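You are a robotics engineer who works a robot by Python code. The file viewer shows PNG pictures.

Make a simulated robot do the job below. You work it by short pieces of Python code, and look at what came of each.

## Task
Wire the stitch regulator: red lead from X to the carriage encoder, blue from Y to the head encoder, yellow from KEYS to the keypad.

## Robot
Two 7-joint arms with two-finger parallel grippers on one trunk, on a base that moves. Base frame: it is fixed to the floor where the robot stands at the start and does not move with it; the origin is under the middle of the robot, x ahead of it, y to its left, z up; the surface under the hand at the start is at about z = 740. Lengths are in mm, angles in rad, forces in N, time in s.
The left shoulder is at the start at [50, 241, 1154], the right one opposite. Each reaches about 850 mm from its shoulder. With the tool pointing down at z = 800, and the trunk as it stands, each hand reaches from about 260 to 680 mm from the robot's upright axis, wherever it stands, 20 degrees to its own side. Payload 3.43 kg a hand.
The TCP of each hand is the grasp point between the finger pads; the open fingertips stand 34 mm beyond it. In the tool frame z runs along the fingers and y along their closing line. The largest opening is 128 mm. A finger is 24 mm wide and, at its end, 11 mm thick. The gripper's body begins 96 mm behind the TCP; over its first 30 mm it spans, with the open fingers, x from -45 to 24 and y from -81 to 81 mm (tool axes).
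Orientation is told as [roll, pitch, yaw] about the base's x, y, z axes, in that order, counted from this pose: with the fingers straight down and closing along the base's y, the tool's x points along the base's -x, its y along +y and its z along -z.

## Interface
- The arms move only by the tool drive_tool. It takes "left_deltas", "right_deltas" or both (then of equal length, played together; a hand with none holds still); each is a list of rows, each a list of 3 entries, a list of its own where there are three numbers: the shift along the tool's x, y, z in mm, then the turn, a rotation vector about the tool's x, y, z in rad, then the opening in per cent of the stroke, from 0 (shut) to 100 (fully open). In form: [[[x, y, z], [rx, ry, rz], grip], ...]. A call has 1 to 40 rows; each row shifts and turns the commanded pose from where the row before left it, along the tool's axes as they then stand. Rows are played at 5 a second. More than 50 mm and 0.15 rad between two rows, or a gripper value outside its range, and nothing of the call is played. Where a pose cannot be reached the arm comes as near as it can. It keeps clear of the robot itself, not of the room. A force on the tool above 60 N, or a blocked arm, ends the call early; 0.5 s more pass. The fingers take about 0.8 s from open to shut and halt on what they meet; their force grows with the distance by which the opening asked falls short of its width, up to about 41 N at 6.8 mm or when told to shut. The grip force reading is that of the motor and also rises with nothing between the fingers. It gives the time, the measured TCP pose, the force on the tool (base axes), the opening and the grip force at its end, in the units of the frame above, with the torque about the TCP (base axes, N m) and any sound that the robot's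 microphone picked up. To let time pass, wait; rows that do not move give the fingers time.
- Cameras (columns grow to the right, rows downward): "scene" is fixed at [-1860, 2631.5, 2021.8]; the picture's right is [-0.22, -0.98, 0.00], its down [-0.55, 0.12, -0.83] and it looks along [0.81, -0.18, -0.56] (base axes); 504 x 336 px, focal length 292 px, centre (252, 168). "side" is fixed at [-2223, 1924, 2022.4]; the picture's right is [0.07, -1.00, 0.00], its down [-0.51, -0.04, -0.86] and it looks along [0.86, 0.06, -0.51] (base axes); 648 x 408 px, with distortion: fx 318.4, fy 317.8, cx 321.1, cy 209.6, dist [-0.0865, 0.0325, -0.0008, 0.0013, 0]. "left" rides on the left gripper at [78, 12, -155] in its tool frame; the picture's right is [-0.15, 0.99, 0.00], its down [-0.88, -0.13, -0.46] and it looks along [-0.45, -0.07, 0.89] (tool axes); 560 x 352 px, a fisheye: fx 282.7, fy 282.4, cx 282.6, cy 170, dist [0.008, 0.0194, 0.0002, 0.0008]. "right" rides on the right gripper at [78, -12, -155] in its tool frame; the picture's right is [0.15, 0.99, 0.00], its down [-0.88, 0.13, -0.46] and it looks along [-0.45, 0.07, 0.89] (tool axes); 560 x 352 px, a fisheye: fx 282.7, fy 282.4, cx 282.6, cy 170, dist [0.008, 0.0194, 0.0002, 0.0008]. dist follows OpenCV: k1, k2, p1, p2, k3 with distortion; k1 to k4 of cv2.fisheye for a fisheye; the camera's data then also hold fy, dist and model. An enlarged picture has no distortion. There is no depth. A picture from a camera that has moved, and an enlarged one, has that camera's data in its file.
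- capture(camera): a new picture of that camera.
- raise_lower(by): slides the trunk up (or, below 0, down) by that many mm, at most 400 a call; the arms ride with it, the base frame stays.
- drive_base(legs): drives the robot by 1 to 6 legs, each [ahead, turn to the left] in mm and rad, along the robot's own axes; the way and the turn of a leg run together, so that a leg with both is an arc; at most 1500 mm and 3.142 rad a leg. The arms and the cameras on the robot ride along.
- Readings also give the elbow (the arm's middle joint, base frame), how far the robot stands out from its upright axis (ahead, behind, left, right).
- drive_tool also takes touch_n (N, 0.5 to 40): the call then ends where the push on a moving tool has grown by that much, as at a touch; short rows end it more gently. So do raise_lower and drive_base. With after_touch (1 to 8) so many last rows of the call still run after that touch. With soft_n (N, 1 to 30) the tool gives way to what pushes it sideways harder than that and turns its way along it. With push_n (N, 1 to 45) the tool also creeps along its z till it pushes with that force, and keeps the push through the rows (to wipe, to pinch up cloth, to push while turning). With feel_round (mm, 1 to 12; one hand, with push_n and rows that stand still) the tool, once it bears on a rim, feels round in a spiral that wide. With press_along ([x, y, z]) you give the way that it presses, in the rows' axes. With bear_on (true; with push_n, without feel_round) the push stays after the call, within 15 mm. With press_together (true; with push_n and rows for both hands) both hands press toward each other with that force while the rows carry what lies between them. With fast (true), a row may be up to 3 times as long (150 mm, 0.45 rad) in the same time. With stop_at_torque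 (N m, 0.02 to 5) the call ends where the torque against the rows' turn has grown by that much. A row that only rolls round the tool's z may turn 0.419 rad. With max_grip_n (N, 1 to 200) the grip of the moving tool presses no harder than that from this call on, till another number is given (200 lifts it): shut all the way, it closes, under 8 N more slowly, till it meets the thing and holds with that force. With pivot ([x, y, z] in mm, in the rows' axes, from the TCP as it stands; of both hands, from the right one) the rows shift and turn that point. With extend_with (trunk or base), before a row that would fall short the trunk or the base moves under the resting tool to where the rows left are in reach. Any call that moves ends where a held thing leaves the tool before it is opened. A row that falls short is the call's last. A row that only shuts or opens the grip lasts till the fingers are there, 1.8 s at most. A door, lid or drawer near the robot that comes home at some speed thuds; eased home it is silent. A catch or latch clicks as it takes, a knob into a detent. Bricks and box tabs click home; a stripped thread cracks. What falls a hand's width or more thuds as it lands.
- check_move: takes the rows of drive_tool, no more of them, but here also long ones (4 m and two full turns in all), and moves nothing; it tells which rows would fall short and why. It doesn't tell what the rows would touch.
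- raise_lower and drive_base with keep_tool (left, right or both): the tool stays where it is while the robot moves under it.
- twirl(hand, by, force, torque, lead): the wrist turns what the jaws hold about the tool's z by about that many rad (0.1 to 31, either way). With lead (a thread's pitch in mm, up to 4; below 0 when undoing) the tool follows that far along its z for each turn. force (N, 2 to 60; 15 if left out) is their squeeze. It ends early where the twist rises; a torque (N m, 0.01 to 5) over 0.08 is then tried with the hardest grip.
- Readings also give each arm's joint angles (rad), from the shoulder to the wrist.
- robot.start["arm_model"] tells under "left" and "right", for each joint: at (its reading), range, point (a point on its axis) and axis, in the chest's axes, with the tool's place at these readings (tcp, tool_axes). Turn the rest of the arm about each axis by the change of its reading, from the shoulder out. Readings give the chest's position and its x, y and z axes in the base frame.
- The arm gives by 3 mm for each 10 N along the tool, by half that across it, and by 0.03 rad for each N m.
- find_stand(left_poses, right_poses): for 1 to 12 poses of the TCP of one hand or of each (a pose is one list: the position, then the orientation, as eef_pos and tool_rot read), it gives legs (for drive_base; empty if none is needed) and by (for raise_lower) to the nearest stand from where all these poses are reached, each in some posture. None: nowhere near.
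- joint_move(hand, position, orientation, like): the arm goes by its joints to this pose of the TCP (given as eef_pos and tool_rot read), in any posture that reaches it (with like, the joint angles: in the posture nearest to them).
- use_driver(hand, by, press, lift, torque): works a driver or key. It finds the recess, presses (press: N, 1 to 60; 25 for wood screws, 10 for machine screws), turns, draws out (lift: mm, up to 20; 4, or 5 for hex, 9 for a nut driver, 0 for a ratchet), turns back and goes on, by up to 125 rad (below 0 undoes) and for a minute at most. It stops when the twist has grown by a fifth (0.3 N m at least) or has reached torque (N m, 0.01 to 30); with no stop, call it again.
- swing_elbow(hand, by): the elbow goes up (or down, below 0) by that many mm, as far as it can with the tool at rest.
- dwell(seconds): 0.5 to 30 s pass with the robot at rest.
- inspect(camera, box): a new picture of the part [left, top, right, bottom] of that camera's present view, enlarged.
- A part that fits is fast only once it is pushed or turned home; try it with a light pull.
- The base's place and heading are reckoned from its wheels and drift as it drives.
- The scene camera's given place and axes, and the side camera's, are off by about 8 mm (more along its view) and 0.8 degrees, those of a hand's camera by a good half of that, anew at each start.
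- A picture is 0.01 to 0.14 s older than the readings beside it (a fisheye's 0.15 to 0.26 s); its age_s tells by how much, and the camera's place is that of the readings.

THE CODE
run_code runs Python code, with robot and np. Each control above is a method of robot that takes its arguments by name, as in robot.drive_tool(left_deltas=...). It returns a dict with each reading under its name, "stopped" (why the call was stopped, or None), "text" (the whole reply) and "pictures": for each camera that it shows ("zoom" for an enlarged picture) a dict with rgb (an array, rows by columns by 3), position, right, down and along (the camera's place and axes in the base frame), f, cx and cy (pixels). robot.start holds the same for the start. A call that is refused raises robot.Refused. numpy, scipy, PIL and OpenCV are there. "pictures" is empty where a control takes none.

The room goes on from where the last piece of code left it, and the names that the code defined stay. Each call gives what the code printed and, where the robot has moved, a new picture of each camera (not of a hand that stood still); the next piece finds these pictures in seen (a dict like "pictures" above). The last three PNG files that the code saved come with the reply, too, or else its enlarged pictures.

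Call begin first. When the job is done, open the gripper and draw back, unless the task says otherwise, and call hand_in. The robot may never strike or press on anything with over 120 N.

Request:
begin()

```text
The code runs in /workdir/runs/start0.
clock: 0.0
left_eef_pos: [317.4, 490.4, 1042.3]
left_tool_rot: [0.003, 0.0, 0.0]
left_wrist_force: [0.5, 0.7, 0.6]
left_moment: [0.0, -0.03, 0.0]
left_gripper_width: 128.0
left_grasp_force: 0.1
left_joint angles: [0.447, 1.962, -0.323, 1.908, 1.951, -1.595, 0.194]
left_elbow: [16.2, 531.1, 1259.9]
right_eef_pos: [371.6, 29.8, 1093.0]
right_tool_rot: [-0.002, 0.0, 0.0]
right_wrist_force: [1.2, 0.0, 0.1]
right_moment: [-0.04, 0.02, 0.05]
right_gripper_width: 127.9
right_grasp_force: 0.0
right_joint angles: [1.857, 0.119, -1.325, 1.593, -1.271, 1.833, -1.592]
right_elbow: [348.8, -257.7, 1248.5]
trunk travel left (down, up): [-325.0, 76.0]
robot x, y, heading: [-5.4, -0.6, 0.003]
stands out: [420.0, 280.0, 594.0, 315.0]
chest position: [0.8, -0.7, 1154.0]
chest axes: [[1.0, 0.0, 0.0], [0.0, 1.0, 0.0], [0.0, 0.0, 1.0]]
at 0 s; pictures: scene, right, left, side
```

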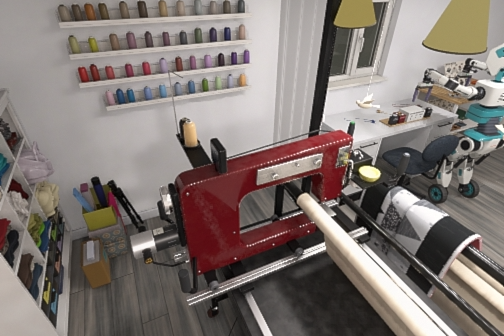

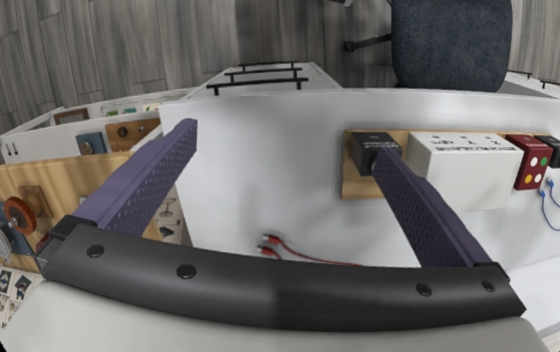

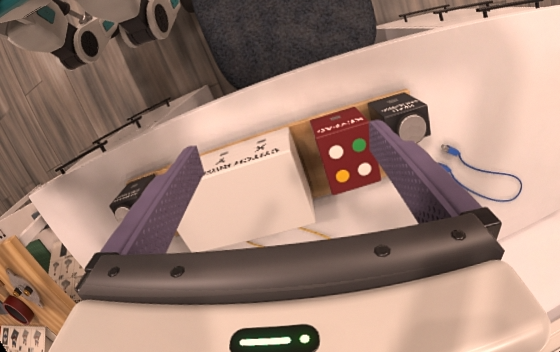

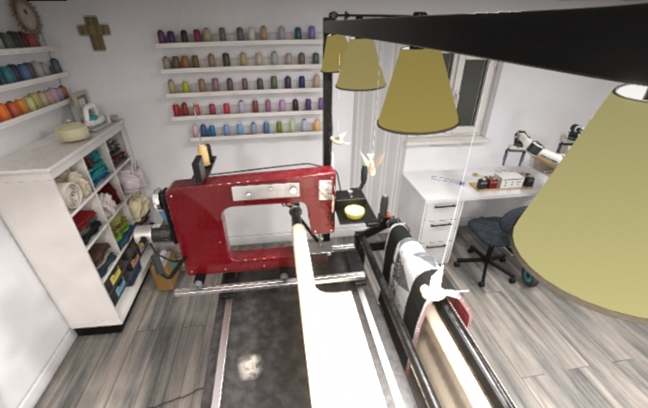

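```python
import json
from PIL import Image
print({k:(v if k not in ('pictures',) else list(v.keys())) for k,v in robot.start.items()})
for c,p in robot.start['pictures'].items():
    print(c,{k:v for k,v in p.items() if k!='rgb'})
r=robot.inspect(camera='side',box=[420,130,580,240]); Image.fromarray(r['pictures']['zoom']['rgb']).save('a.png')
print(r['text'])
r=robot.inspect(camera='scene',box=[350,70,480,160]); Image.fromarray(r['pictures']['zoom']['rgb']).save('b.png')
r=robot.inspect(camera='left',box=[100,60,540,280]); Image.fromarray(r['pictures']['zoom']['rgb']).save('c.png')
```

```text
{'stopped': None, 'text': 'clock: 0.0\nleft_eef_pos: [317.4, 490.4, 1042.3]\nleft_tool_rot: [0.003, 0.0, 0.0]\nleft_wrist_force: [0.5, 0.7, 0.6]\nleft_moment: [0.0, -0.03, 0.0]\nleft_gripper_width: 128.0\nleft_grasp_force: 0.1\nleft_joint angles: [0.447, 1.962, -0.323, 1.908, 1.951, -1.595, 0.194]\nleft_elbow: [16.2, 531.1, 1259.9]\nright_eef_pos: [371.6, 29.8, 1093.0]\nright_tool_rot: [-0.002, 0.0, 0.0]\nright_wrist_force: [1.2, 0.0, 0.1]\nright_moment: [-0.04, 0.02, 0.05]\nright_gripper_width: 127.9\nright_grasp_force: 0.0\nright_joint angles: [1.857, 0.119, -1.325, 1.593, -1.271, 1.833, -1.592]\nright_elbow: [348.8, -257.7, 1248.5]\ntrunk travel left (down, up): [-325.0, 76.0]\nrobot x, y, heading: [-5.4, -0.6, 0.003]\nstands out: [420.0, 280.0, 594.0, 315.0]\nchest position: [0.8, -0.7, 1154.0]\nchest axes: [[1.0, 0.0, 0.0], [0.0, 1.0, 0.0], [0.0, 0.0, 1.0]]', 'clock': 0.0, 'left_eef_pos': [317.4, 490.4, 1042.3], 'left_tool_rot': [0.003, 0.0, 0.0], 'left_wrist_force': [0.5, 0.7, 0.6], 'left_moment': [0.0, -0.03, 0.0], 'left_gripper_width': 128.0, 'left_grasp_force': 0.1, 'left_joint angles': [0.447, 1.962, -0.323, 1.908, 1.951, -1.595, 0.194], 'left_elbow': [16.2, 531.1, 1259.9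], 'right_eef_pos': [371.6, 29.8, 1093.0], 'right_tool_rot': [-0.002, 0.0, 0.0], 'right_wrist_force': [1.2, 0.0, 0.1], 'right_moment': [-0.04, 0.02, 0.05], 'right_gripper_width': 127.9, 'right_grasp_force': 0.0, 'right_joint angles': [1.857, 0.119, -1.325, 1.593, -1.271, 1.833, -1.592], 'right_elbow': [348.8, -257.7, 1248.5], 'trunk travel left (down, up)': [-325.0, 76.0], 'robot x, y, heading': [-5.4, -0.6, 0.003], 'stands out': [420.0, 280.0, 594.0, 315.0], 'chest position': [0.8, -0.7, 1154.0], 'chest axes': [[1.0, 0.0, 0.0], [0.0, 1.0, 0.0], [0.0, 0.0, 1.0]], 'pictures': ['scene', 'right', 'left', 'side'], 'arm_model': {'left': {'at': [0.4468, 1.96175, -0.32201, 1.90764, 1.95145, -1.59471, 0.19286], 'range': [[-1.15192, 2.96706], [-0.40143, 2.56563], [-2.56563, 2.56563], [0.03491, 2.51327], [-2.86234, 2.86234], [-2.00713, 2.00713], [-3.00197, 3.00197]], 'point': [[50.0, 176.7, 0.0], [50.0, 241.1, 0.0], [34.7, 327.1, 32.0], [18.6, 530.2, 109.4], [116.2, 530.0, 119.2], [316.3, 490.9, 124.2], [316.4, 491.0, 69.2]], 'axis': [[0.0, -1.0, 0.0], [0.9018, 0.0, 0.4321], [0.1646, -0.9246, -0.3436], [0.0936, 0.3614, -0.9277], [-0.9811, 0.1918, -0.0243], [-0.1918, -0.9814, -0.0012], [-0.0006, -0.0011, 1.0]], 'slides': [False, False, False, False, False, False, False], 'tcp': [316.5, 491.2, -111.8], 'tool_axes': [[-1.0, 0.0001, -0.0006], [0.0001, 1.0, 0.0011], [0.0006, 0.0011, -1.0]]}, 'right': {'at': [1.85668, 0.11851, -1.32523, 1.59279, -1.27043, 1.83242, -1.59174], 'range': [[-1.15192, 2.96706], [-0.40143, 2.56563], [-2.56563, 2.56563], [0.03491, 2.51327], [-2.86234, 2.86234], [-2.00713, 2.00713], [-3.00197, 3.00197]], 'point': [[50.0, -176.8, 0.0], [50.0, -241.2, 0.0], [138.6, -252.1, 26.0], [346.2, -258.5, 92.1], [367.2, -167.8, 122.7], [371.4, 29.2, 175.6], [371.4, 29.2, 120.6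]], 'axis': [[0.0, -1.0, 0.0], [0.282, 0.0, -0.9594], [0.9527, -0.1182, 0.28], [-0.3011, -0.2413, 0.9226], [0.0205, 0.9656, 0.2593], [-0.9998, 0.0212, -0.0001], [0.0001, 0.0006, -1.0]], 'slides': [False, False, False, False, False, False, False], 'tcp': [371.4, 29.3, -60.4], 'tool_axes': [[-1.0, 0.0003, -0.0001], [0.0003, 1.0, 0.0006], [0.0001, 0.0006, -1.0]]}}}
scene {'position': array([-1860. ,  2631.5,  2021.8]), 'right': array([-0.2184, -0.9759,  0.    ]), 'down': array([-0.5478,  0.1226, -0.8276]), 'along': array([ 0.8076, -0.1807, -0.5614]), 'f': 292.1, 'cx': 252.0, 'cy': 168.0, 'age_s': 0.026}
right {'position': array([ 293.9,   16.4, 1248.1]), 'right': array([-0.1465,  0.9892, -0.0013]), 'down': array([0.8801, 0.131 , 0.4563]), 'along': array([ 0.4515,  0.0657, -0.8898]), 'f': 282.7, 'cx': 282.6, 'cy': 170.0, 'fy': 282.4, 'dist': array([0.008 , 0.0194, 0.0002, 0.0008]), 'model': 'fisheye', 'age_s': 0.18}
left {'position': array([ 238.8,  503. , 1197.7]), 'right': array([0.1459, 0.9893, 0.0019]), 'down': array([ 0.8797, -0.1306,  0.4574]), 'along': array([ 0.4527, -0.0651, -0.8892]), 'f': 282.7, 'cx': 282.6, 'cy': 170.0, 'fy': 282.4, 'dist': array([0.008 , 0.0194, 0.0002, 0.0008]), 'model': 'fisheye', 'age_s': 0.233}
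side {'position': array([-2223. ,  1924. ,  2022.4]), 'right': array([ 0.0684, -0.9977,  0.    ]), 'down': array([-0.5107, -0.035 , -0.859 ]), 'along': array([ 0.857 ,  0.0588, -0.5119]), 'f': 318.4, 'cx': 321.1, 'cy': 209.6, 'fy': 317.8, 'dist': array([-0.0865,  0.0325, -0.0008,  0.0013,  0.    ]), 'model': 'radial', 'age_s': 0.044}
3.56 times; it has an f, cx and cy of its own
at 0 s; pictures: a.png, b.png, c.png
```

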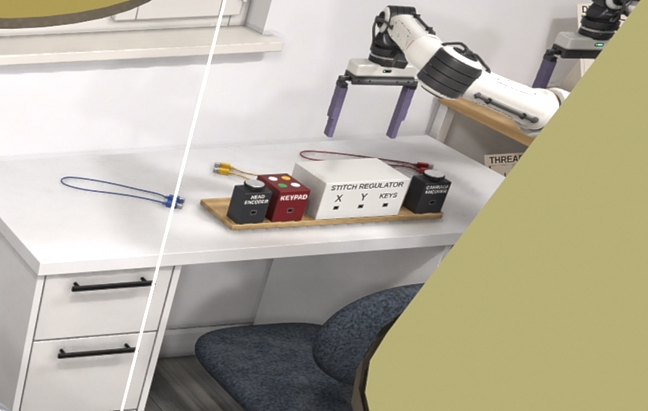

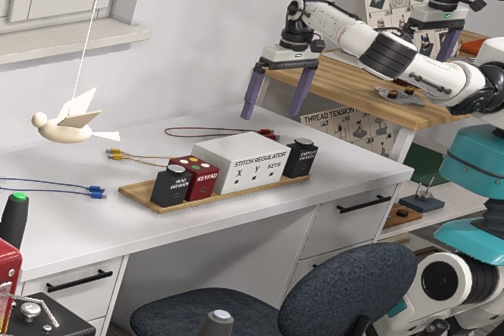

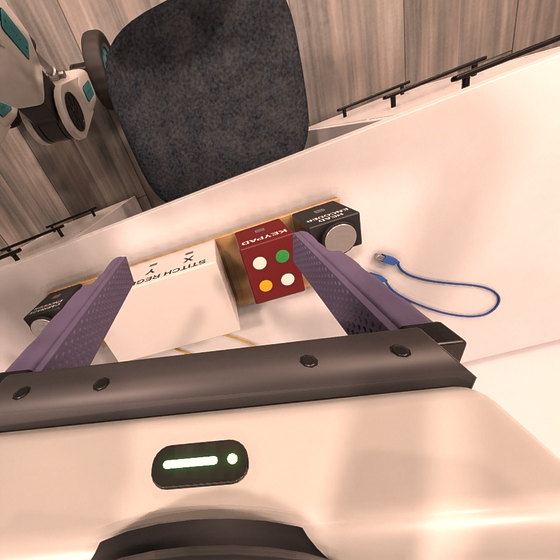

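```python
import cv2
from scipy.spatial.transform import Rotation as Rot
from PIL import Image, ImageDraw
np.set_printoptions(precision=3,suppress=True,linewidth=150)
def ray(p,u,v):
    fy=p.get('fy',p['f']); m=p.get('model',None)
    K=np.array([[p['f'],0,p['cx']],[0,fy,p['cy']],[0,0,1.]])
    pt=np.array([[[u,v]]],float)
    if m=='fisheye':
        x,y=cv2.fisheye.undistortPoints(pt,K,np.array(p['dist'],float))[0,0]
    elif m=='radial':
        x,y=cv2.undistortPoints(pt,K,np.array(p['dist'],float))[0,0]
    else:
        x,y=(u-p['cx'])/p['f'],(v-p['cy'])/fy
    d=np.array(p['right'])*x+np.array(p['down'])*y+np.array(p['along'])
    return np.array(p['position'],float),d/np.linalg.norm(d)
def onz(p,u,v,z):
    o,d=ray(p,u,v); return o+d*(z-o[2])/d[2]
def proj(p,P):
    P=np.array(P,float)-p['position']
    c=np.array([P@p['right'],P@p['down'],P@p['along']])
    fy=p.get('fy',p['f']); m=p.get('model',None)
    K=np.array([[p['f'],0,p['cx']],[0,fy,p['cy']],[0,0,1.]])
    if m=='fisheye':
        return cv2.fisheye.projectPoints(c.reshape(1,1,3),np.zeros(3),np.zeros(3),K,np.array(p['dist'],float))[0][0,0]
    if m=='radial':
        return cv2.projectPoints(c.reshape(1,1,3),np.zeros(3),np.zeros(3),K,np.array(p['dist'],float))[0][0,0]
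    return np.array([p['cx']+p['f']*c[0]/c[2],p['cy']+fy*c[1]/c[2]])
def tri(obs):
    A=np.zeros((3,3));b=np.zeros(3);rs=[]
    for p,u,v in obs:
        o,d=ray(p,u,v);M=np.eye(3)-np.outer(d,d);A+=M;b+=M@o;rs.append((o,M))
    X=np.linalg.solve(A,b)
    return X,[round(float(np.linalg.norm(M@(X-o))),2) for o,M in rs]
R0=np.diag([-1.,1,-1])
def Rof(rpy): return Rot.from_euler('xyz',rpy).as_matrix()@R0
def rpyof(R): return Rot.from_matrix(R@R0.T).as_euler('xyz')
S=robot.start['pictures']
L=S['left'];Rr=S['right']
for n,(u,v),z in [('keypad top',(350,163),810),('head top',(412,128),800),('blue plug',(450,150),745),('blue loop',(520,187),742),('carr',(122,212),800),('edge',(300,75),740),('edge2',(100,172),740),('edge3',(480,25),740)]:
    print(n,onz(L,u,v,z))
for n,(u,v),z in [('red plug',(270,238),745),('red plug',(266,251),745),('board c',(343,130),750),('board c',(342,197),750),('corner',(160,103),740),('edge',(400,90),740),('edge',(540,97),740)]:
    print(n,onz(Rr,u,v,z))
r=robot.inspect(camera='right',box=[320,100,560,240]); Image.fromarray(r['pictures']['zoom']['rgb']).save('a.png')
r=robot.inspect(camera='side',box=[460,160,545,200]); Image.fromarray(r['pictures']['zoom']['rgb']).save('b.png')
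print({k:v for k,v in r['pictures']['zoom'].items() if k!='rgb'})
r=robot.inspect(camera='right',box=[240,210,320,270]); Image.fromarray(r['pictures']['zoom']['rgb']).save('c.png')
```

```text
keypad top [439.446 579.893 810.   ]
head top [397.343 687.258 800.   ]
blue plug [473.799 800.559 745.   ]
blue loop [ 602.964 1039.645  742.   ]
carr [486.42  151.183 800.   ]
edge [306.165 522.141 740.   ]
edge2 [419.892  87.384 740.   ]
edge3 [235.247 860.638 740.   ]
red plug [730.12   50.626 745.   ]
red plug [773.64   46.117 745.   ]
board c [446.088 153.257 750.   ]
board c [591.815 187.184 750.   ]
corner [ 442.117 -202.67   740.   ]
edge [349.86  249.375 740.   ]
edge [267.026 633.655 740.   ]
{'position': array([-2223. ,  1924. ,  2022.4]), 'right': array([ 0.068, -0.998,  0.   ]), 'down': array([-0.511, -0.035, -0.859]), 'along': array([ 0.857,  0.059, -0.512]), 'f': 2263.7, 'cx': -1001.8, 'cy': 422.5, 'age_s': 0.044}
at 0 s; pictures: a.png, b.png, c.png
```

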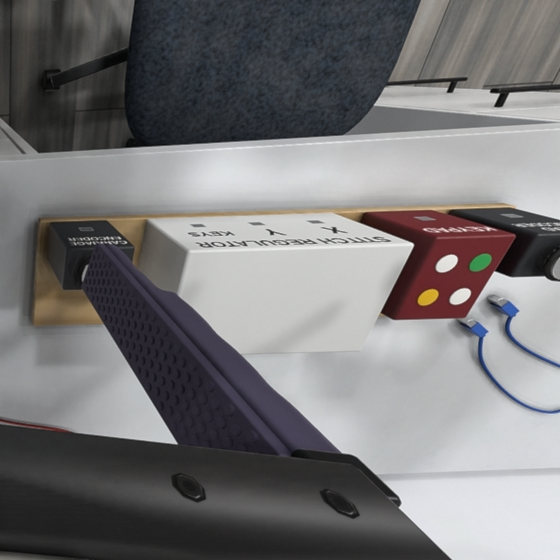

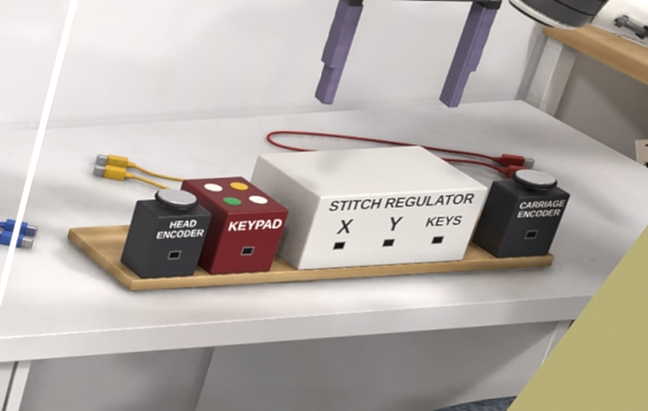

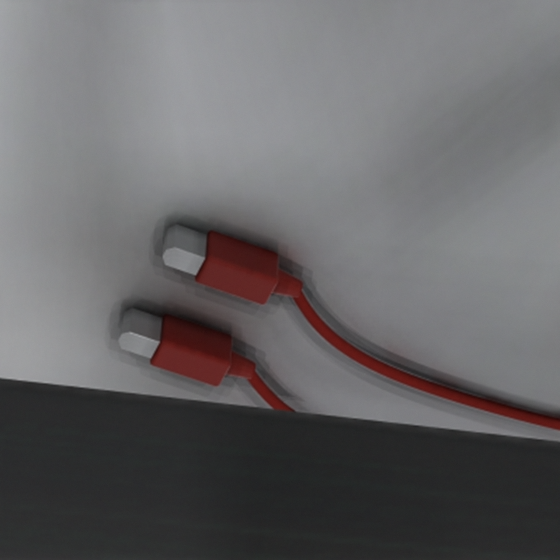

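```python
state=dict(robot.start)
def upd(r):
    for k,v in r.items():
        if k not in('pictures',): state[k]=v
    return r
def pose(h): return np.array(state[h+'_eef_pos'],float),Rof(state[h+'_tool_rot'])
GR={'left':100.,'right':100.}
def mkrows(p0,Ra,p1,Rb,g,step=40.,rstep=0.12,n=None):
    rv=Rot.from_matrix(Ra.T@Rb).as_rotvec()
    if n is None: n=max(1,int(np.ceil(max(np.linalg.norm(p1-p0)/step,np.linalg.norm(rv)/rstep))))
    rows=[];R=Ra.copy()
    for i in range(n):
        rows.append([(R.T@((p1-p0)/n)).tolist(),(rv/n).tolist(),float(g)])
        R=R@Rot.from_rotvec(rv/n).as_matrix()
    return rows
def brief(r,h):
    print(h,'t',r.get('clock'),'pos',r[h+'_eef_pos'],'rot',r[h+'_tool_rot'],'F',r[h+'_wrist_force'],'w',r[h+'_gripper_width'],'gf',r[h+'_grasp_force'],'STOP:' ,r['stopped'])
def move(h,p=None,R=None,g=None,step=40.,rstep=0.12,quiet=False,**kw):
    p0,Ra=pose(h)
    p=p0 if p is None else np.array(p,float); R=Ra if R is None else R
    if g is not None: GR[h]=g
    rows=mkrows(p0,Ra,p,R,GR[h],step,rstep)
    assert len(rows)<=40
    r=upd(robot.drive_tool(**{h+'_deltas':rows},**kw))
    if not quiet: brief(r,h)
    return r
def chk(h,p,R):
    p0,Ra=pose(h)
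    rows=mkrows(p0,Ra,np.array(p,float),R,GR[h])
    r=robot.check_move(**{h+'_deltas':rows}); return r['text']
def zoom(cam,box,name=None):
    p=robot.inspect(camera=cam,box=[int(b) for b in box])['pictures']['zoom']
    if name: Image.fromarray(p['rgb']).save(name)
    return p
def cap(cam):
    return robot.capture(camera=cam)['pictures'][cam]
z1=zoom('scene',[370,60,504,220],'a.png')
z2=zoom('side',[440,150,600,310],'b.png')
z3=zoom('left',[0,0,400,130],'c.png')
```

```text
at 0 s; pictures: a.png, b.png, c.png
```

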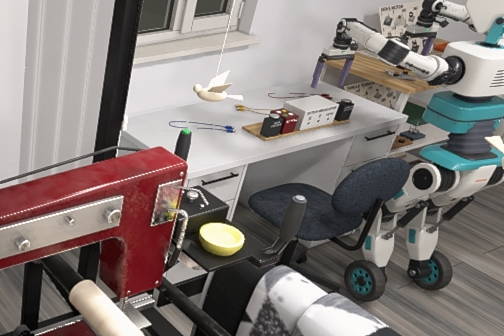

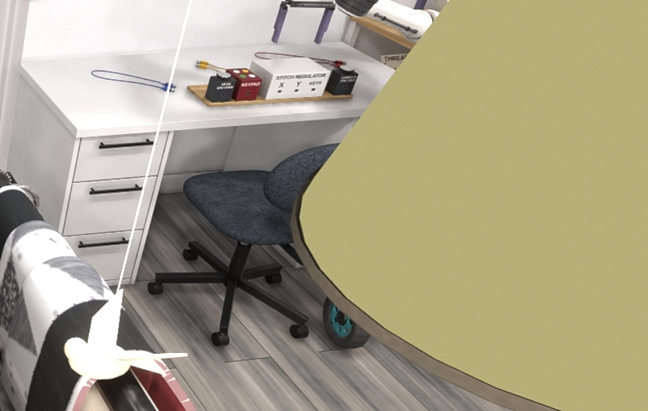

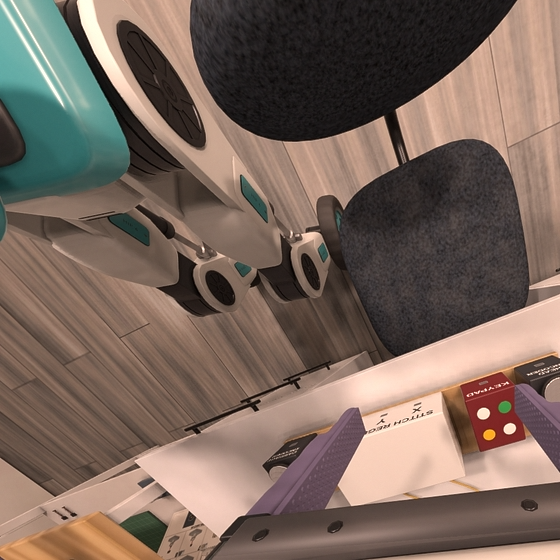

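```python
for z in (700,800,850,900):
    print(z,'scene back top',onz(z1,392,157,z),'side',onz(z2,330,145,z),'left',onz(z3,300,140,z),onz(z3,195,50,z),onz(z3,480,50,z))
print('seat',onz(z3,400,350,480),onz(z3,343,230,480),onz(z3,520,200,480),onz(z3,528,300,480))
print('wheel',onz(z1,366,300,0),onz(z1,432,290,0),onz(z2,345,347,0), onz(z3,330,230,200))
print('chair casters',onz(z2,300,337,0),onz(z2,221,346,0),onz(z2,155,294,0),onz(z2,273,283,0))
print('desk',onz(z2,78,135,740),onz(z2,22,62,740),onz(z2,345,42,740))
zs=zoom('side',[420,150,560,215])
print(chk('left',[420,450,1020],Rof([0,-0.3,0.23])))
print(chk('right',[520,30,1000],Rof([0,-0.3,0.23])))
print(Rof([0,-0.3,0.23]))
```

```text
700 scene back top [180.846 203.045 700.   ] side [155.089 358.123 700.   ] left [  9.377 343.75  700.   ] [-86.022 243.971 700.   ] [-33.804 600.726 700.   ]
800 scene back top [ 26.447 386.768 800.   ] side [-24.743 476.534 800.   ] left [ 55.474 375.747 800.   ] [-20.758 296.016 800.   ] [ 20.969 581.091 800.   ]
850 scene back top [-50.752 478.63  850.   ] side [-114.658  535.74   850.   ] left [ 78.522 391.746 850.   ] [ 11.875 322.039 850.   ] [ 48.355 571.273 850.   ]
900 scene back top [-127.952  570.491  900.   ] side [-204.574  594.946  900.   ] left [101.57  407.744 900.   ] [ 44.507 348.062 900.   ] [ 75.742 561.455 900.   ]
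seat [342.605 387.536 480.   ] [ 61.334 313.96  480.   ] [ 67.405 718.002 480.   ] [268.949 740.064 480.   ]
wheel [-13.439 216.786   0.   ] [ -20.461 -168.136   -0.   ] [-71.323 187.02    0.   ] [-13.969 198.958 200.   ]
chair casters [-30.655 324.918   0.   ] [-96.668 628.814   0.   ] [172.516 781.191   0.   ] [271.377 293.732   0.   ]
desk [  94.298 1216.841  740.   ] [ 684.002 1312.662  740.   ] [986.585 -87.671 740.   ]
every row is in reach
every row is in reach
[[-0.93  -0.228  0.288]
 [-0.218  0.974  0.067]
 [-0.296  0.    -0.955]]
at 0 s; pictures: scene, side, 011_zoom.png
```

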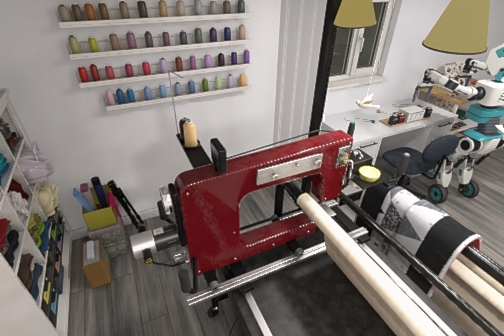

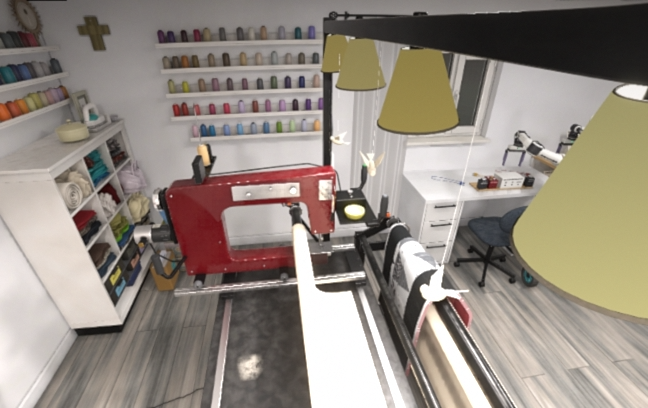

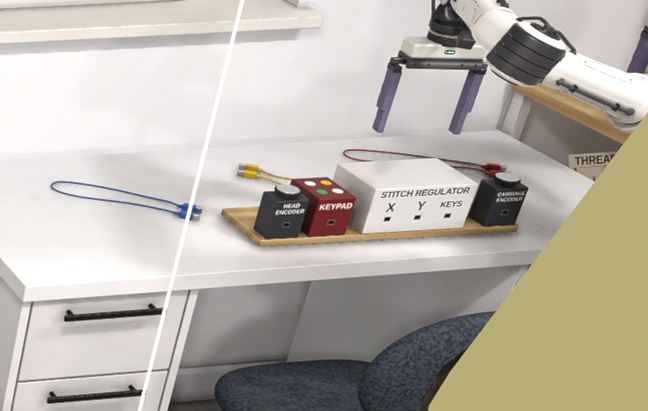

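```python
r=move('left',[480,520,1020],Rof([0,-0.3,0.23]))
r=move('right',[580,30,1000],Rof([0,-0.3,0.23]))
print(r['text'])
```

```text
left t 1.5 pos [477.1, 520.1, 1020.6] rot [-0.007, -0.299, 0.228] F [-0.4, 0.3, 0.2] w 128.0 gf 0.0 STOP: None
right t 3.4 pos [581.0, 29.2, 998.6] rot [0.003, -0.293, 0.233] F [-0.1, -0.7, 0.3] w 127.9 gf 0.0 STOP: None
clock: 3.4
left_eef_pos: [477.1, 519.7, 1020.4]
left_tool_rot: [-0.006, -0.3, 0.227]
left_wrist_force: [0.3, 0.7, 0.5]
left_moment: [0.02, 0.0, 0.0]
left_gripper_width: 128.0
left_grasp_force: 0.1
left_joint angles: [-0.328, 1.986, 0.251, 1.587, 1.862, -1.183, 0.367]
left_elbow: [110.7, 522.1, 1267.9]
right_eef_pos: [581.0, 29.2, 998.6]
right_tool_rot: [0.003, -0.293, 0.233]
right_wrist_force: [-0.1, -0.7, 0.3]
right_moment: [0.0, -0.01, -0.01]
right_gripper_width: 127.9
right_grasp_force: 0.0
right_joint angles: [1.716, 0.07, -1.559, 1.145, -1.667, 1.456, -2.288]
right_elbow: [357.5, -246.4, 1199.5]
right joints allow a turn about the tool's z of: [5.236, -0.698]
trunk travel left (down, up): [-325.0, 76.0]
robot x, y, heading: [-5.4, -0.6, 0.003]
stands out: [618.0, 280.0, 602.0, 303.0]
chest position: [0.7, -0.7, 1153.7]
chest axes: [[1.0, 0.0, 0.0001], [0.0, 1.0, 0.0], [-0.0001, 0.0, 1.0]]
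at 3 s; pictures: scene, right, left, side
```

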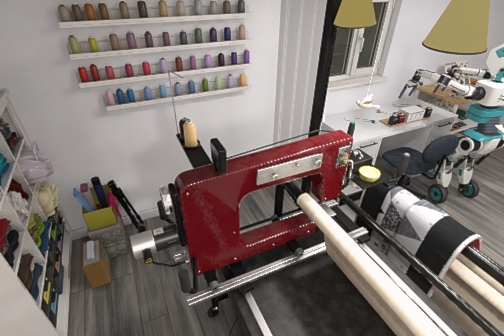

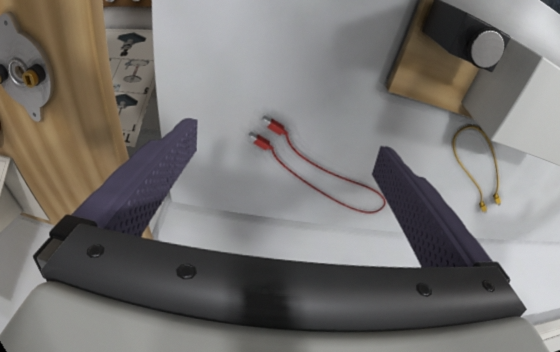

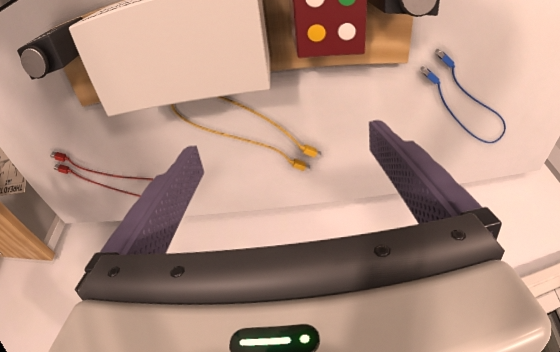

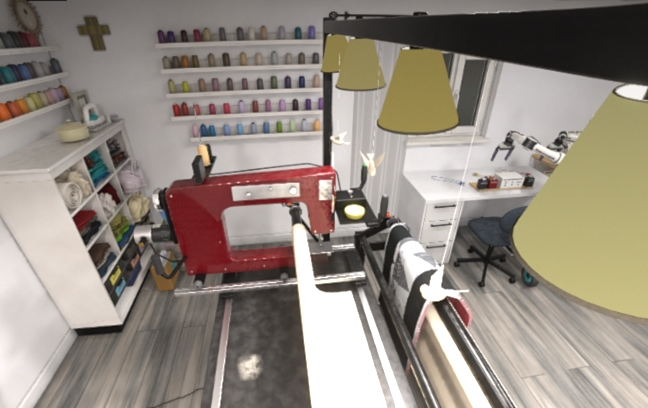

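```python
L1=seen['left'];R1=seen['right']
zr=zoom('right',[235,100,305,170],'a.png')
zy=zoom('left',[270,125,340,195],'b.png')
zb=zoom('left',[400,30,470,100],'c.png')
for n,(u,v) in [('y1',(311,152)),('y2',(300,164)),('b1',(446,60)),('b2',(431,76)),('bloop',(492,142)),('r1',(60,157)),('r2',(63,170))]:
    print(n,onz(L1,u,v,747))
for n,(u,v) in [('r1',(275,127)),('r2',(262,143)),('rloop',(384,203)),('yloop',(468,125)),('y1',(497,199)),('y2',(483,207))]:
    print(n,onz(R1,u,v,747))
print(tri([(L1,60,157),(R1,275,127)]),tri([(L1,311,152),(R1,497,199)]))
```

```text
y1 [695.495 603.864 747.   ]
y2 [727.141 586.974 747.   ]
b1 [478.707 804.067 747.   ]
b2 [512.827 786.214 747.   ]
bloop [ 635.047 1018.618  747.   ]
r1 [728.054  54.86  747.   ]
r2 [769.108  42.193 747.   ]
r1 [724.623  60.185 747.   ]
r2 [764.547  51.244 747.   ]
rloop [814.328 342.278 747.   ]
yloop [575.103 369.035 747.   ]
y1 [691.484 625.378 747.   ]
y2 [729.604 609.458 747.   ]
(array([723.179,  59.717, 750.855]), [0.98, 0.98]) (array([682.695, 600.187, 762.043]), [0.11, 0.11])
at 3 s; pictures: a.png, b.png, c.png
```

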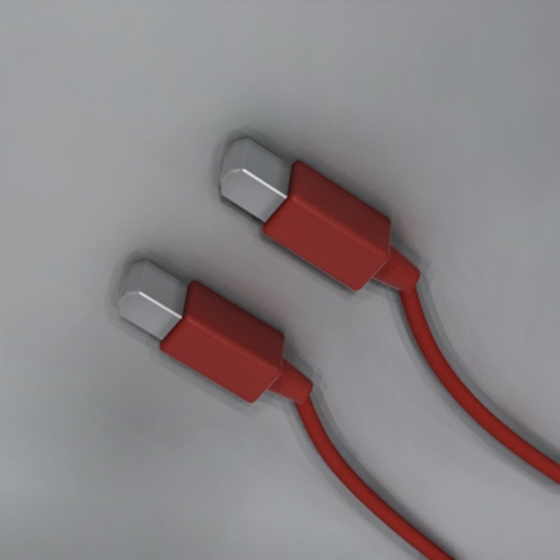

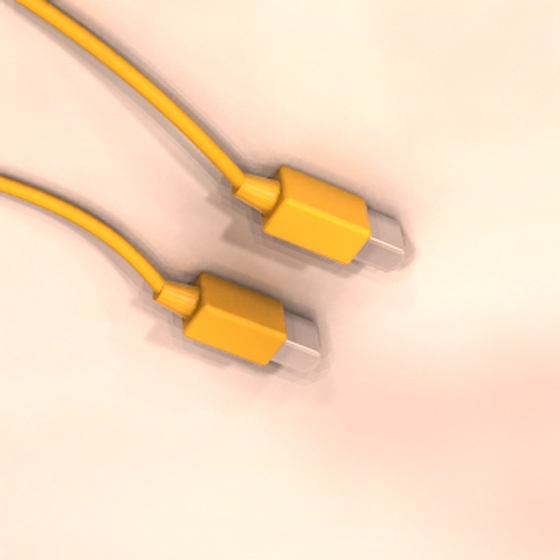

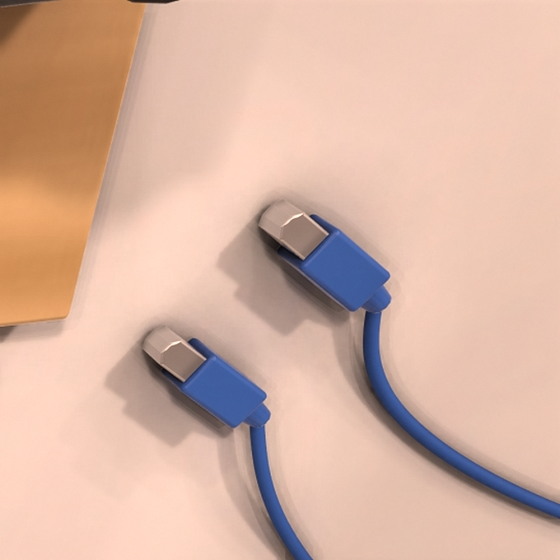

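```python
Rv=Rof([0,-0.4,0.23])
print(chk('left',[340,480,900],Rv))
r=move('left',[340,480,900],Rv)
print(r['text'])
```

```text
every row is in reach
left t 4.9 pos [345.7, 482.3, 898.1] rot [0.004, -0.403, 0.235] F [0.1, -0.1, -0.1] w 128.0 gf 0.1 STOP: None
clock: 4.9
left_eef_pos: [345.7, 482.3, 898.1]
left_tool_rot: [0.004, -0.403, 0.235]
left_wrist_force: [0.1, -0.1, -0.1]
left_moment: [0.0, -0.01, 0.02]
left_gripper_width: 128.0
left_grasp_force: 0.1
left_joint angles: [0.393, 2.059, -0.86, 2.239, 1.356, -0.663, 0.806]
left_elbow: [12.2, 518.5, 1281.9]
right_eef_pos: [581.7, 28.6, 997.9]
right_tool_rot: [0.002, -0.294, 0.23]
right_wrist_force: [0.0, 0.2, -0.1]
right_moment: [-0.02, 0.01, 0.01]
right_gripper_width: 127.9
right_grasp_force: 0.1
right_joint angles: [1.712, 0.07, -1.56, 1.148, -1.67, 1.452, -2.283]
right_elbow: [357.5, -241.2, 1199.9]
left joints allow a turn about the tool's z of: [5.934, -2.269]
trunk travel left (down, up): [-325.0, 76.0]
robot x, y, heading: [-5.4, -0.6, 0.003]
stands out: [618.0, 280.0, 587.0, 303.0]
chest position: [-0.6, -0.1, 1155.2]
chest axes: [[1.0, 0.0, -0.0001], [0.0, 1.0, 0.0], [0.0001, 0.0, 1.0]]
at 5 s; pictures: scene, left, side
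```

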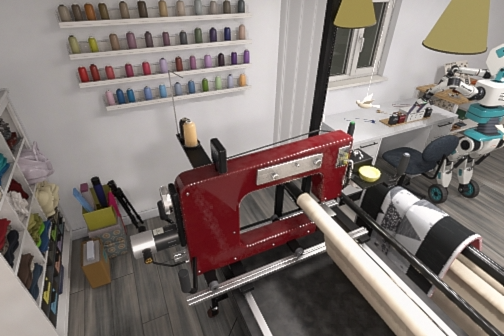

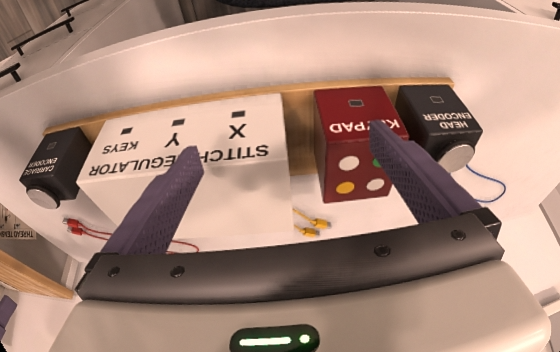

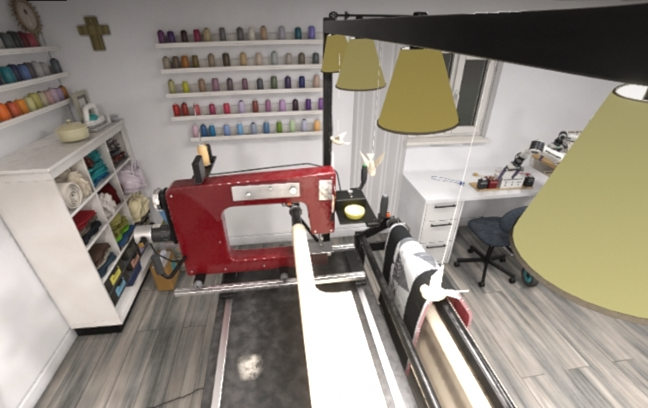

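```python
L2=seen['left']
zX=zoom('left',[215,92,261,138],'a.png')
zK=zoom('left',[333,80,379,126],'b.png')
zH=zoom('left',[413,77,459,123],'c.png')
print({k:v for k,v in zX.items() if k!='rgb'})
```

```text
{'position': array([ 213.3,  461.8, 1013.4]), 'right': array([-0.099,  0.993,  0.058]), 'down': array([0.645, 0.019, 0.764]), 'along': array([ 0.758,  0.113, -0.642]), 'f': 2089.0, 'cx': 620.9, 'cy': 700.3, 'age_s': 0.234}
at 5 s; pictures: a.png, b.png, c.png
```

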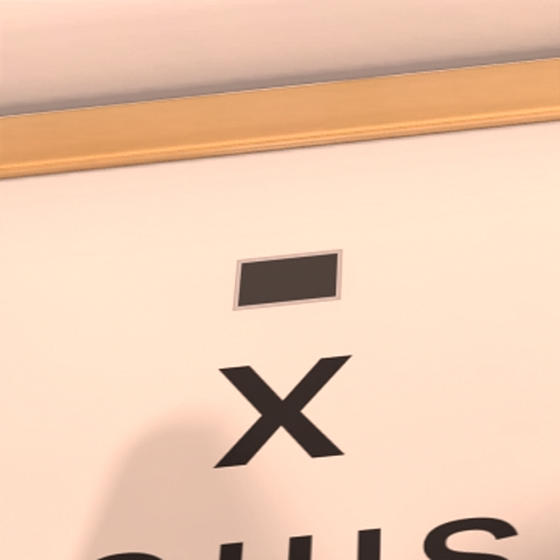

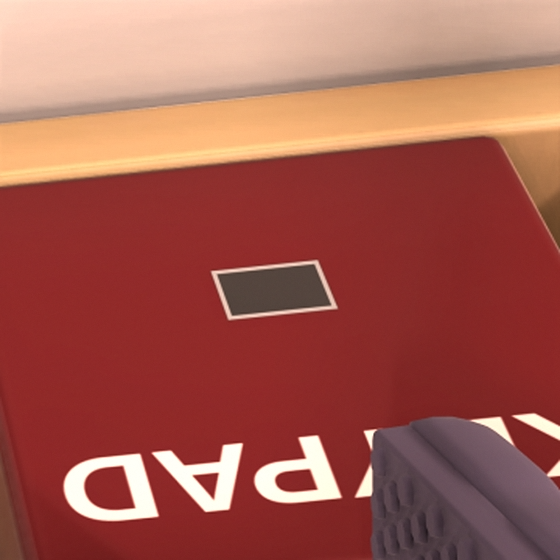

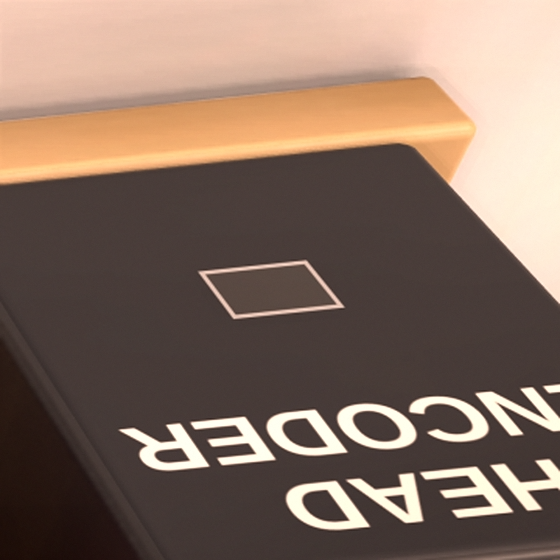

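```python
Rv=Rof([0,0.5,0.0])
print(chk('left',[290,290,930],Rv))
r=move('left',[290,290,930],Rv)
L3=cap('left')
z4=zoom('left',[100,0,460,352],'a.png')
```

```text
every row is in reach
left t 7.1 pos [286.3, 287.9, 930.0] rot [0.004, 0.502, 0.001] F [-0.8, -0.5, 0.3] w 128.0 gf 0.1 STOP: None
at 7 s; pictures: scene, left, side, a.png
```

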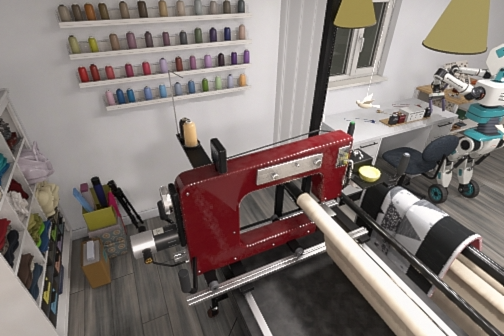

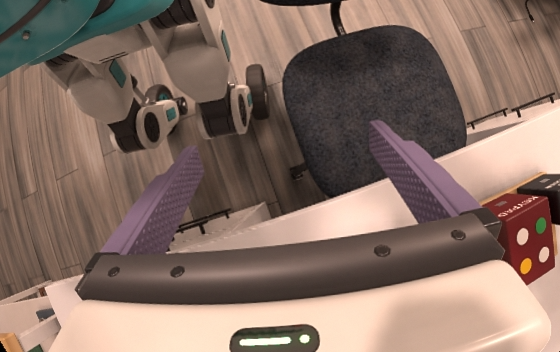

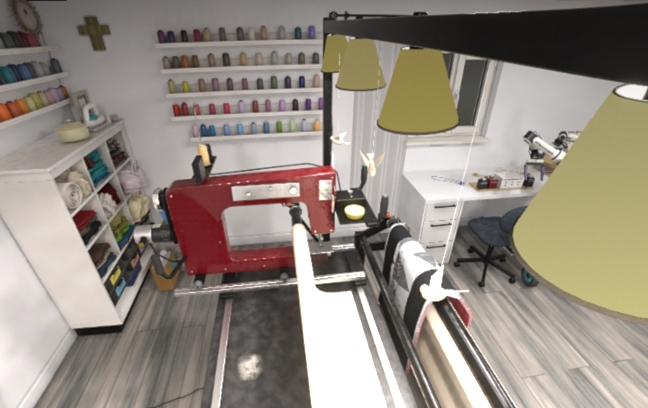

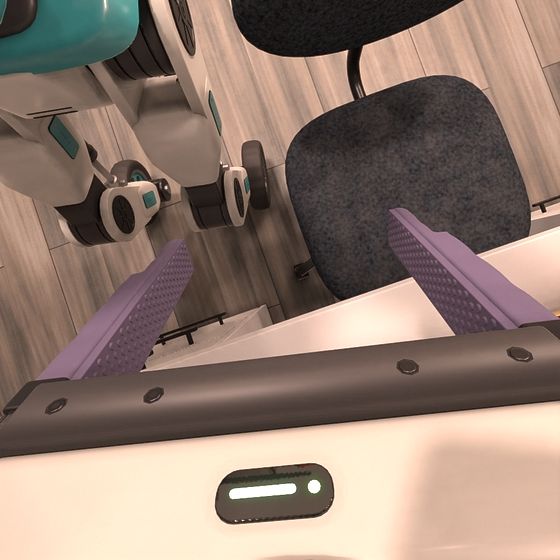

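```python
print('Lknee hub',tri([(z3,308,268),(z4,237,187)]))
print('Rknee hub',tri([(z3,219,286),(z4,123,213)]))
for z in (300,400,450): print(z,'knee front',onz(z4,210,230,z),onz(z4,100,246,z))
print('wheel',onz(z4,268,175,200),onz(z4,262,208,110),onz(z4,256,141,110),onz(z4,241,170,200))
print('caster',onz(z4,293,268,30),'seat',onz(z4,284,170,460),onz(z4,295,222,460),onz(z4,335,295,460))
print('back',onz(z4,232,10,750),onz(z4,260,52,780))
print('drawer handles',onz(z4,225,315,650),onz(z4,160,340,650),onz(z4,268,305,0))
print('desk edge',onz(z4,180,355,740),onz(z4,330,305,740),onz(z4,530,235,740))
z5=zoom('left',[130,180,290,260],'a.png')
z6=zoom('scene',[400,90,504,210],'b.png')
```

```text
Lknee hub (array([106.056, 189.738, 459.614]), [12.44, 12.44])
Rknee hub (array([109.778, -75.462, 425.788]), [6.73, 6.73])
300 knee front [144.776  71.114 300.   ] [ 145.818 -222.627  300.   ]
400 knee front [163.15  99.67 400.  ] [ 164.062 -157.537  400.   ]
450 knee front [172.337 113.947 450.   ] [ 173.184 -124.992  450.   ]
wheel [ -5.729 227.758 200.   ] [ 64.502 188.682 110.   ] [-147.699  196.775  110.   ] [-31.646 152.924 200.   ]
caster [260.038 256.974  30.   ] seat [ 74.847 282.103 460.   ] [182.252 290.395 460.   ] [336.697 349.779 460.   ]
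back [-17.699 255.579 750.   ] [ 57.845 282.651 780.   ]
drawer handles [332.384 177.677 650.   ] [356.456  79.03  650.   ] [373.689 154.299   0.   ]
desk edge [363.488 144.396 740.   ] [327.822 321.471 740.   ] [279.625 543.622 740.   ]
at 7 s; pictures: a.png, b.png
```

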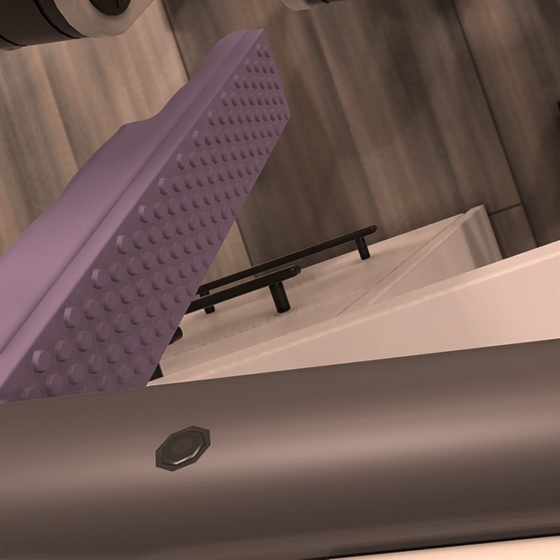

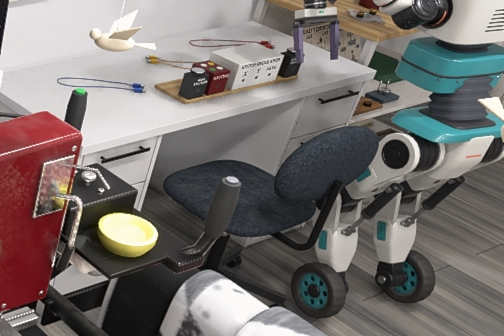

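```python
r=move('left',[230,290,950],Rof([0,0.5,0.0]))
r=upd(robot.drive_base(legs=[[110,0]]))
print(r['text'])
z7=zoom('left',[100,0,460,352],'a.png')
```

```text
left t 8.0 pos [229.7, 291.1, 951.6] rot [-0.011, 0.497, -0.005] F [0.1, 0.3, 0.1] w 128.0 gf 0.0 STOP: None
clock: 13.0
left_eef_pos: [325.6, 289.6, 951.2]
left_tool_rot: [-0.01, 0.5, -0.005]
left_wrist_force: [0.6, 0.8, 0.4]
left_moment: [0.0, 0.06, -0.02]
left_gripper_width: 128.0
left_grasp_force: 0.1
left_joint angles: [-0.611, 2.155, 0.443, 2.253, 2.211, -1.419, 0.796]
left_elbow: [262.5, 495.0, 1289.4]
right_eef_pos: [676.4, 30.3, 999.8]
right_tool_rot: [0.002, -0.296, 0.23]
right_wrist_force: [-0.8, -0.1, 0.0]
right_moment: [-0.01, -0.03, 0.01]
right_gripper_width: 127.9
right_grasp_force: 0.0
right_joint angles: [1.712, 0.07, -1.56, 1.148, -1.67, 1.45, -2.283]
right_elbow: [453.5, -239.9, 1198.7]
trunk travel left (down, up): [-326.0, 75.0]
robot x, y, heading: [95.3, 1.9, -0.001]
stands out: [618.0, 280.0, 569.0, 303.0]
chest position: [95.3, 1.1, 1155.5]
chest axes: [[1.0, -0.0002, 0.0], [0.0002, 1.0, 0.0], [0.0, 0.0, 1.0]]
stops so far: 1
stopped in leg 1: the robot was blocked (the scanner: something stands in the base's way); the commanded pose is now the measured one
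at 13 s; pictures: scene, right, left, side, a.png
```

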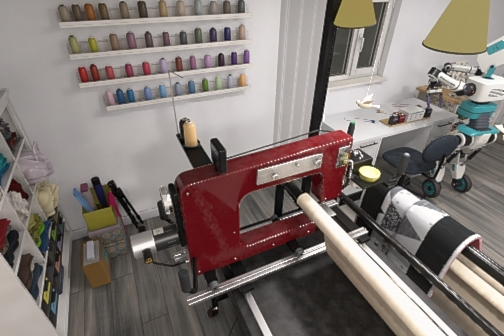

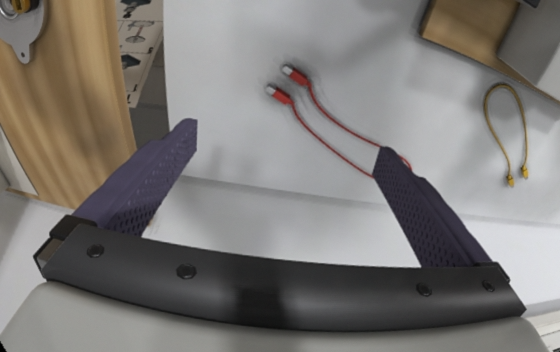

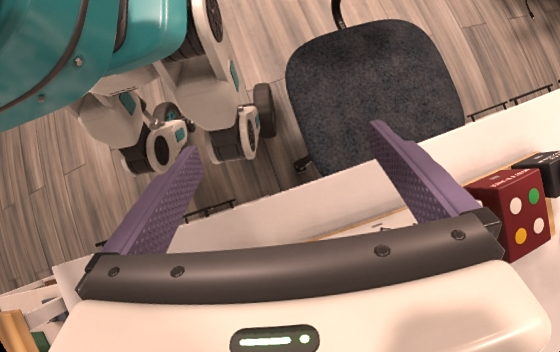

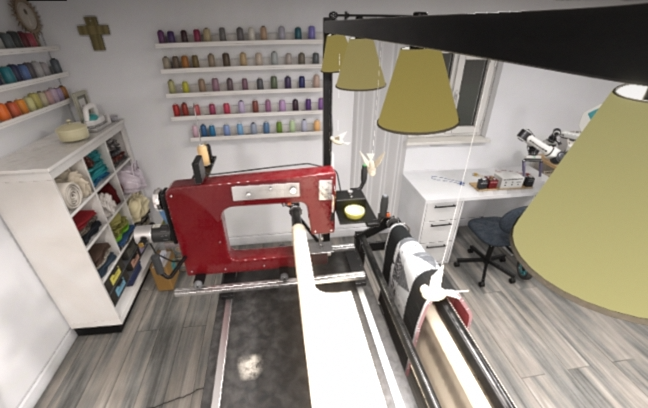

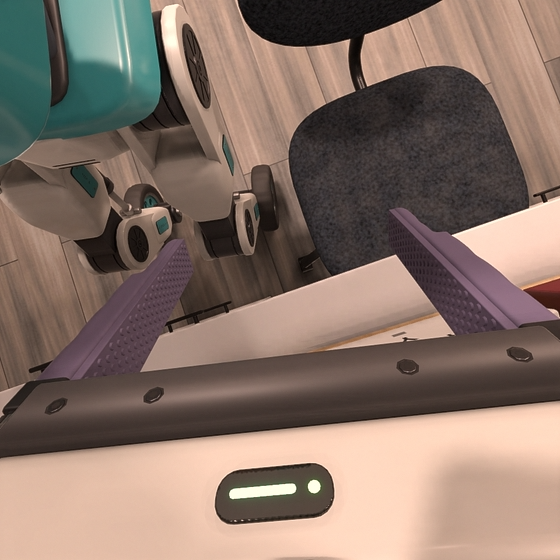

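```python
from scipy.optimize import least_squares
AM=robot.start['arm_model']
def fk(h,q):
    m=AM[h];R=np.eye(3);t=np.zeros(3);pts=[]
    for i in range(7):
        a=np.array(m['axis'][i]);a=a/np.linalg.norm(a);p=np.array(m['point'][i])
        pts.append(R@p+t)
        Ri=Rot.from_rotvec(a*(q[i]-m['at'][i])).as_matrix()
        t=R@(p-Ri@p)+t;R=R@Ri
    return R@np.array(m['tcp'])+t,R@np.array(m['tool_axes']).T,pts
def chest():
    return np.array(state['chest position']),np.array(state['chest axes']).T
def ik(h,p,R,dz=0,q0=None,tries=6,margin=0.06):
    c,C=chest();c=c+[0,0,dz]
    pl=C.T@(np.array(p)-c);Rl=C.T@R
    rg=np.array(AM[h]['range']);lo=rg[:,0]+margin;hi=rg[:,1]-margin
    def f(q):
        a,B,_=fk(h,q);return np.r_[a-pl,200*Rot.from_matrix(B.T@Rl).as_rotvec()]
    best=None;rs=np.random.RandomState(0)
    for k in range(tries):
        s=np.clip(np.array(state[h+'_joint angles'] if q0 is None else q0),lo+1e-3,hi-1e-3) if k==0 else rs.uniform(lo,hi)
        o=least_squares(f,s,bounds=(lo,hi),max_nfev=60)
        e=np.linalg.norm(o.fun)
        if best is None or e<best[0]: best=(e,o.x)
        if e<0.5: break
    return best
for h in ('left','right'):
    a,B,pts=fk(h,state[h+'_joint angles']);c,C=chest();print(C@a+c,state[h+'_eef_pos'])
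    print(max(np.linalg.norm(fk(h,[0,0,0,e,0,0,0])[2][5]-fk(h,[0,0,0,e,0,0,0])[2][1]) for e in np.linspace(0.04,0.5,20)))
def dirang(p,a,b,z):
    A=onz(p,*a,z);B=onz(p,*b,z);d=A-B;return A,B,np.arctan2(d[1],d[0]),np.linalg.norm(d)
print('r1',dirang(zr,(290,196),(380,255),756),'r2',dirang(zr,(188,316),(274,372),756))
print('y1',dirang(zy,(368,234),(279,203),756),'y2',dirang(zy,(286,338),(199,305),756))
print('b1',dirang(zb,(337,231),(389,274),756),'b2',dirang(zb,(215,357),(265,394),756))
```

```text
[326.107 291.652 950.289] [325.6, 289.6, 951.2]
611.3379164212773
[676.855  29.47  998.853] [676.4, 30.3, 999.8]
611.2892103894944
r1 (array([713.856,  50.076, 756.   ]), array([720.581,  73.125, 756.   ]), np.float64(-1.8546877292640758), np.float64(24.010251088287138)) r2 (array([752.653,  39.855, 756.   ]), array([760.159,  62.777, 756.   ]), np.float64(-1.8872685164744616), np.float64(24.119727376543544))
y1 (array([691.027, 613.931, 756.   ]), array([682.232, 590.339, 756.   ]), np.float64(1.213959411700975), np.float64(25.178105497128573)) y2 (array([727.482, 598.561, 756.   ]), array([716.976, 574.583, 756.   ]), np.float64(1.157815106446523), np.float64(26.17846678948786))
b1 (array([467.024, 794.218, 756.   ]), array([476.85 , 815.573, 756.   ]), np.float64(-2.0020391749693425), np.float64(23.507389347381654)) b2 (array([502.716, 778.004, 756.   ]), array([512.307, 798.723, 756.   ]), np.float64(-2.004324201899882), np.float64(22.830641186406922))
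at 13 s; pictures: none, as the robot has not moved
```

```python
plugs={'r1':([717,62],-1.85),'r2':([756,51],-1.89),'y1':([687,602],1.21),'y2':([722,586],1.16),'b1':([472,805],-2.0),'b2':([507,788],-2.0),
 'carr':([430,190],0.21),'X':([365,470],0.21),'head':([320,680],0.21)}
def tcp_for(tip,R,ext=34): return np.array(tip,float)-R[:,2]*ext
for n,(xy,yaw) in plugs.items():
    for h in ('left','right'):
        out=[]
        for pitch in (0.3,0,-0.3):
            R=Rof([0,pitch,yaw]);z=748 if len(n)==2 else 772
            p=tcp_for([*xy,z],R)
            c,C=chest();sh=c+C@np.array(AM[h]['point'][1]);w=p-R[:,2]*236
            out.append((pitch,round(float(np.linalg.norm((w-sh)[:2]))),round(float(w[2]))))
        print(n,h,out)
```

```text
r1 left [(0.3, 607, 1006), (0, 599, 1018), (-0.3, 603, 1006)]
r1 right [(0.3, 594, 1006), (0, 647, 1018), (-0.3, 704, 1006)]
r2 left [(0.3, 644, 1006), (0, 640, 1018), (-0.3, 646, 1006)]
r2 right [(0.3, 624, 1006), (0, 677, 1018), (-0.3, 734, 1006)]
y1 left [(0.3, 717, 1006), (0, 650, 1018), (-0.3, 587, 1006)]
y1 right [(0.3, 1079, 1006), (0, 1001, 1018), (-0.3, 923, 1006)]
y2 left [(0.3, 738, 1006), (0, 671, 1018), (-0.3, 608, 1006)]
y2 right [(0.3, 1086, 1006), (0, 1008, 1018), (-0.3, 929, 1006)]
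b1 left [(0.3, 571, 1006), (0, 651, 1018), (-0.3, 730, 1006)]
b1 right [(0.3, 1016, 1006), (0, 1095, 1018), (-0.3, 1174, 1006)]
b2 left [(0.3, 576, 1006), (0, 655, 1018), (-0.3, 734, 1006)]
b2 right [(0.3, 1010, 1006), (0, 1090, 1018), (-0.3, 1169, 1006)]
carr left [(0.3, 364, 1030), (0, 289, 1042), (-0.3, 218, 1030)]
carr right [(0.3, 575, 1030), (0, 516, 1042), (-0.3, 462, 1030)]
X left [(0.3, 385, 1030), (0, 316, 1042), (-0.3, 254, 1030)]
X right [(0.3, 785, 1030), (0, 743, 1042), (-0.3, 708, 1030)]
head left [(0.3, 520, 1030), (0, 471, 1042), (-0.3, 432, 1030)]
head right [(0.3, 970, 1030), (0, 937, 1042), (-0.3, 909, 1030)]
at 13 s; pictures: none, as the robot has not moved
```

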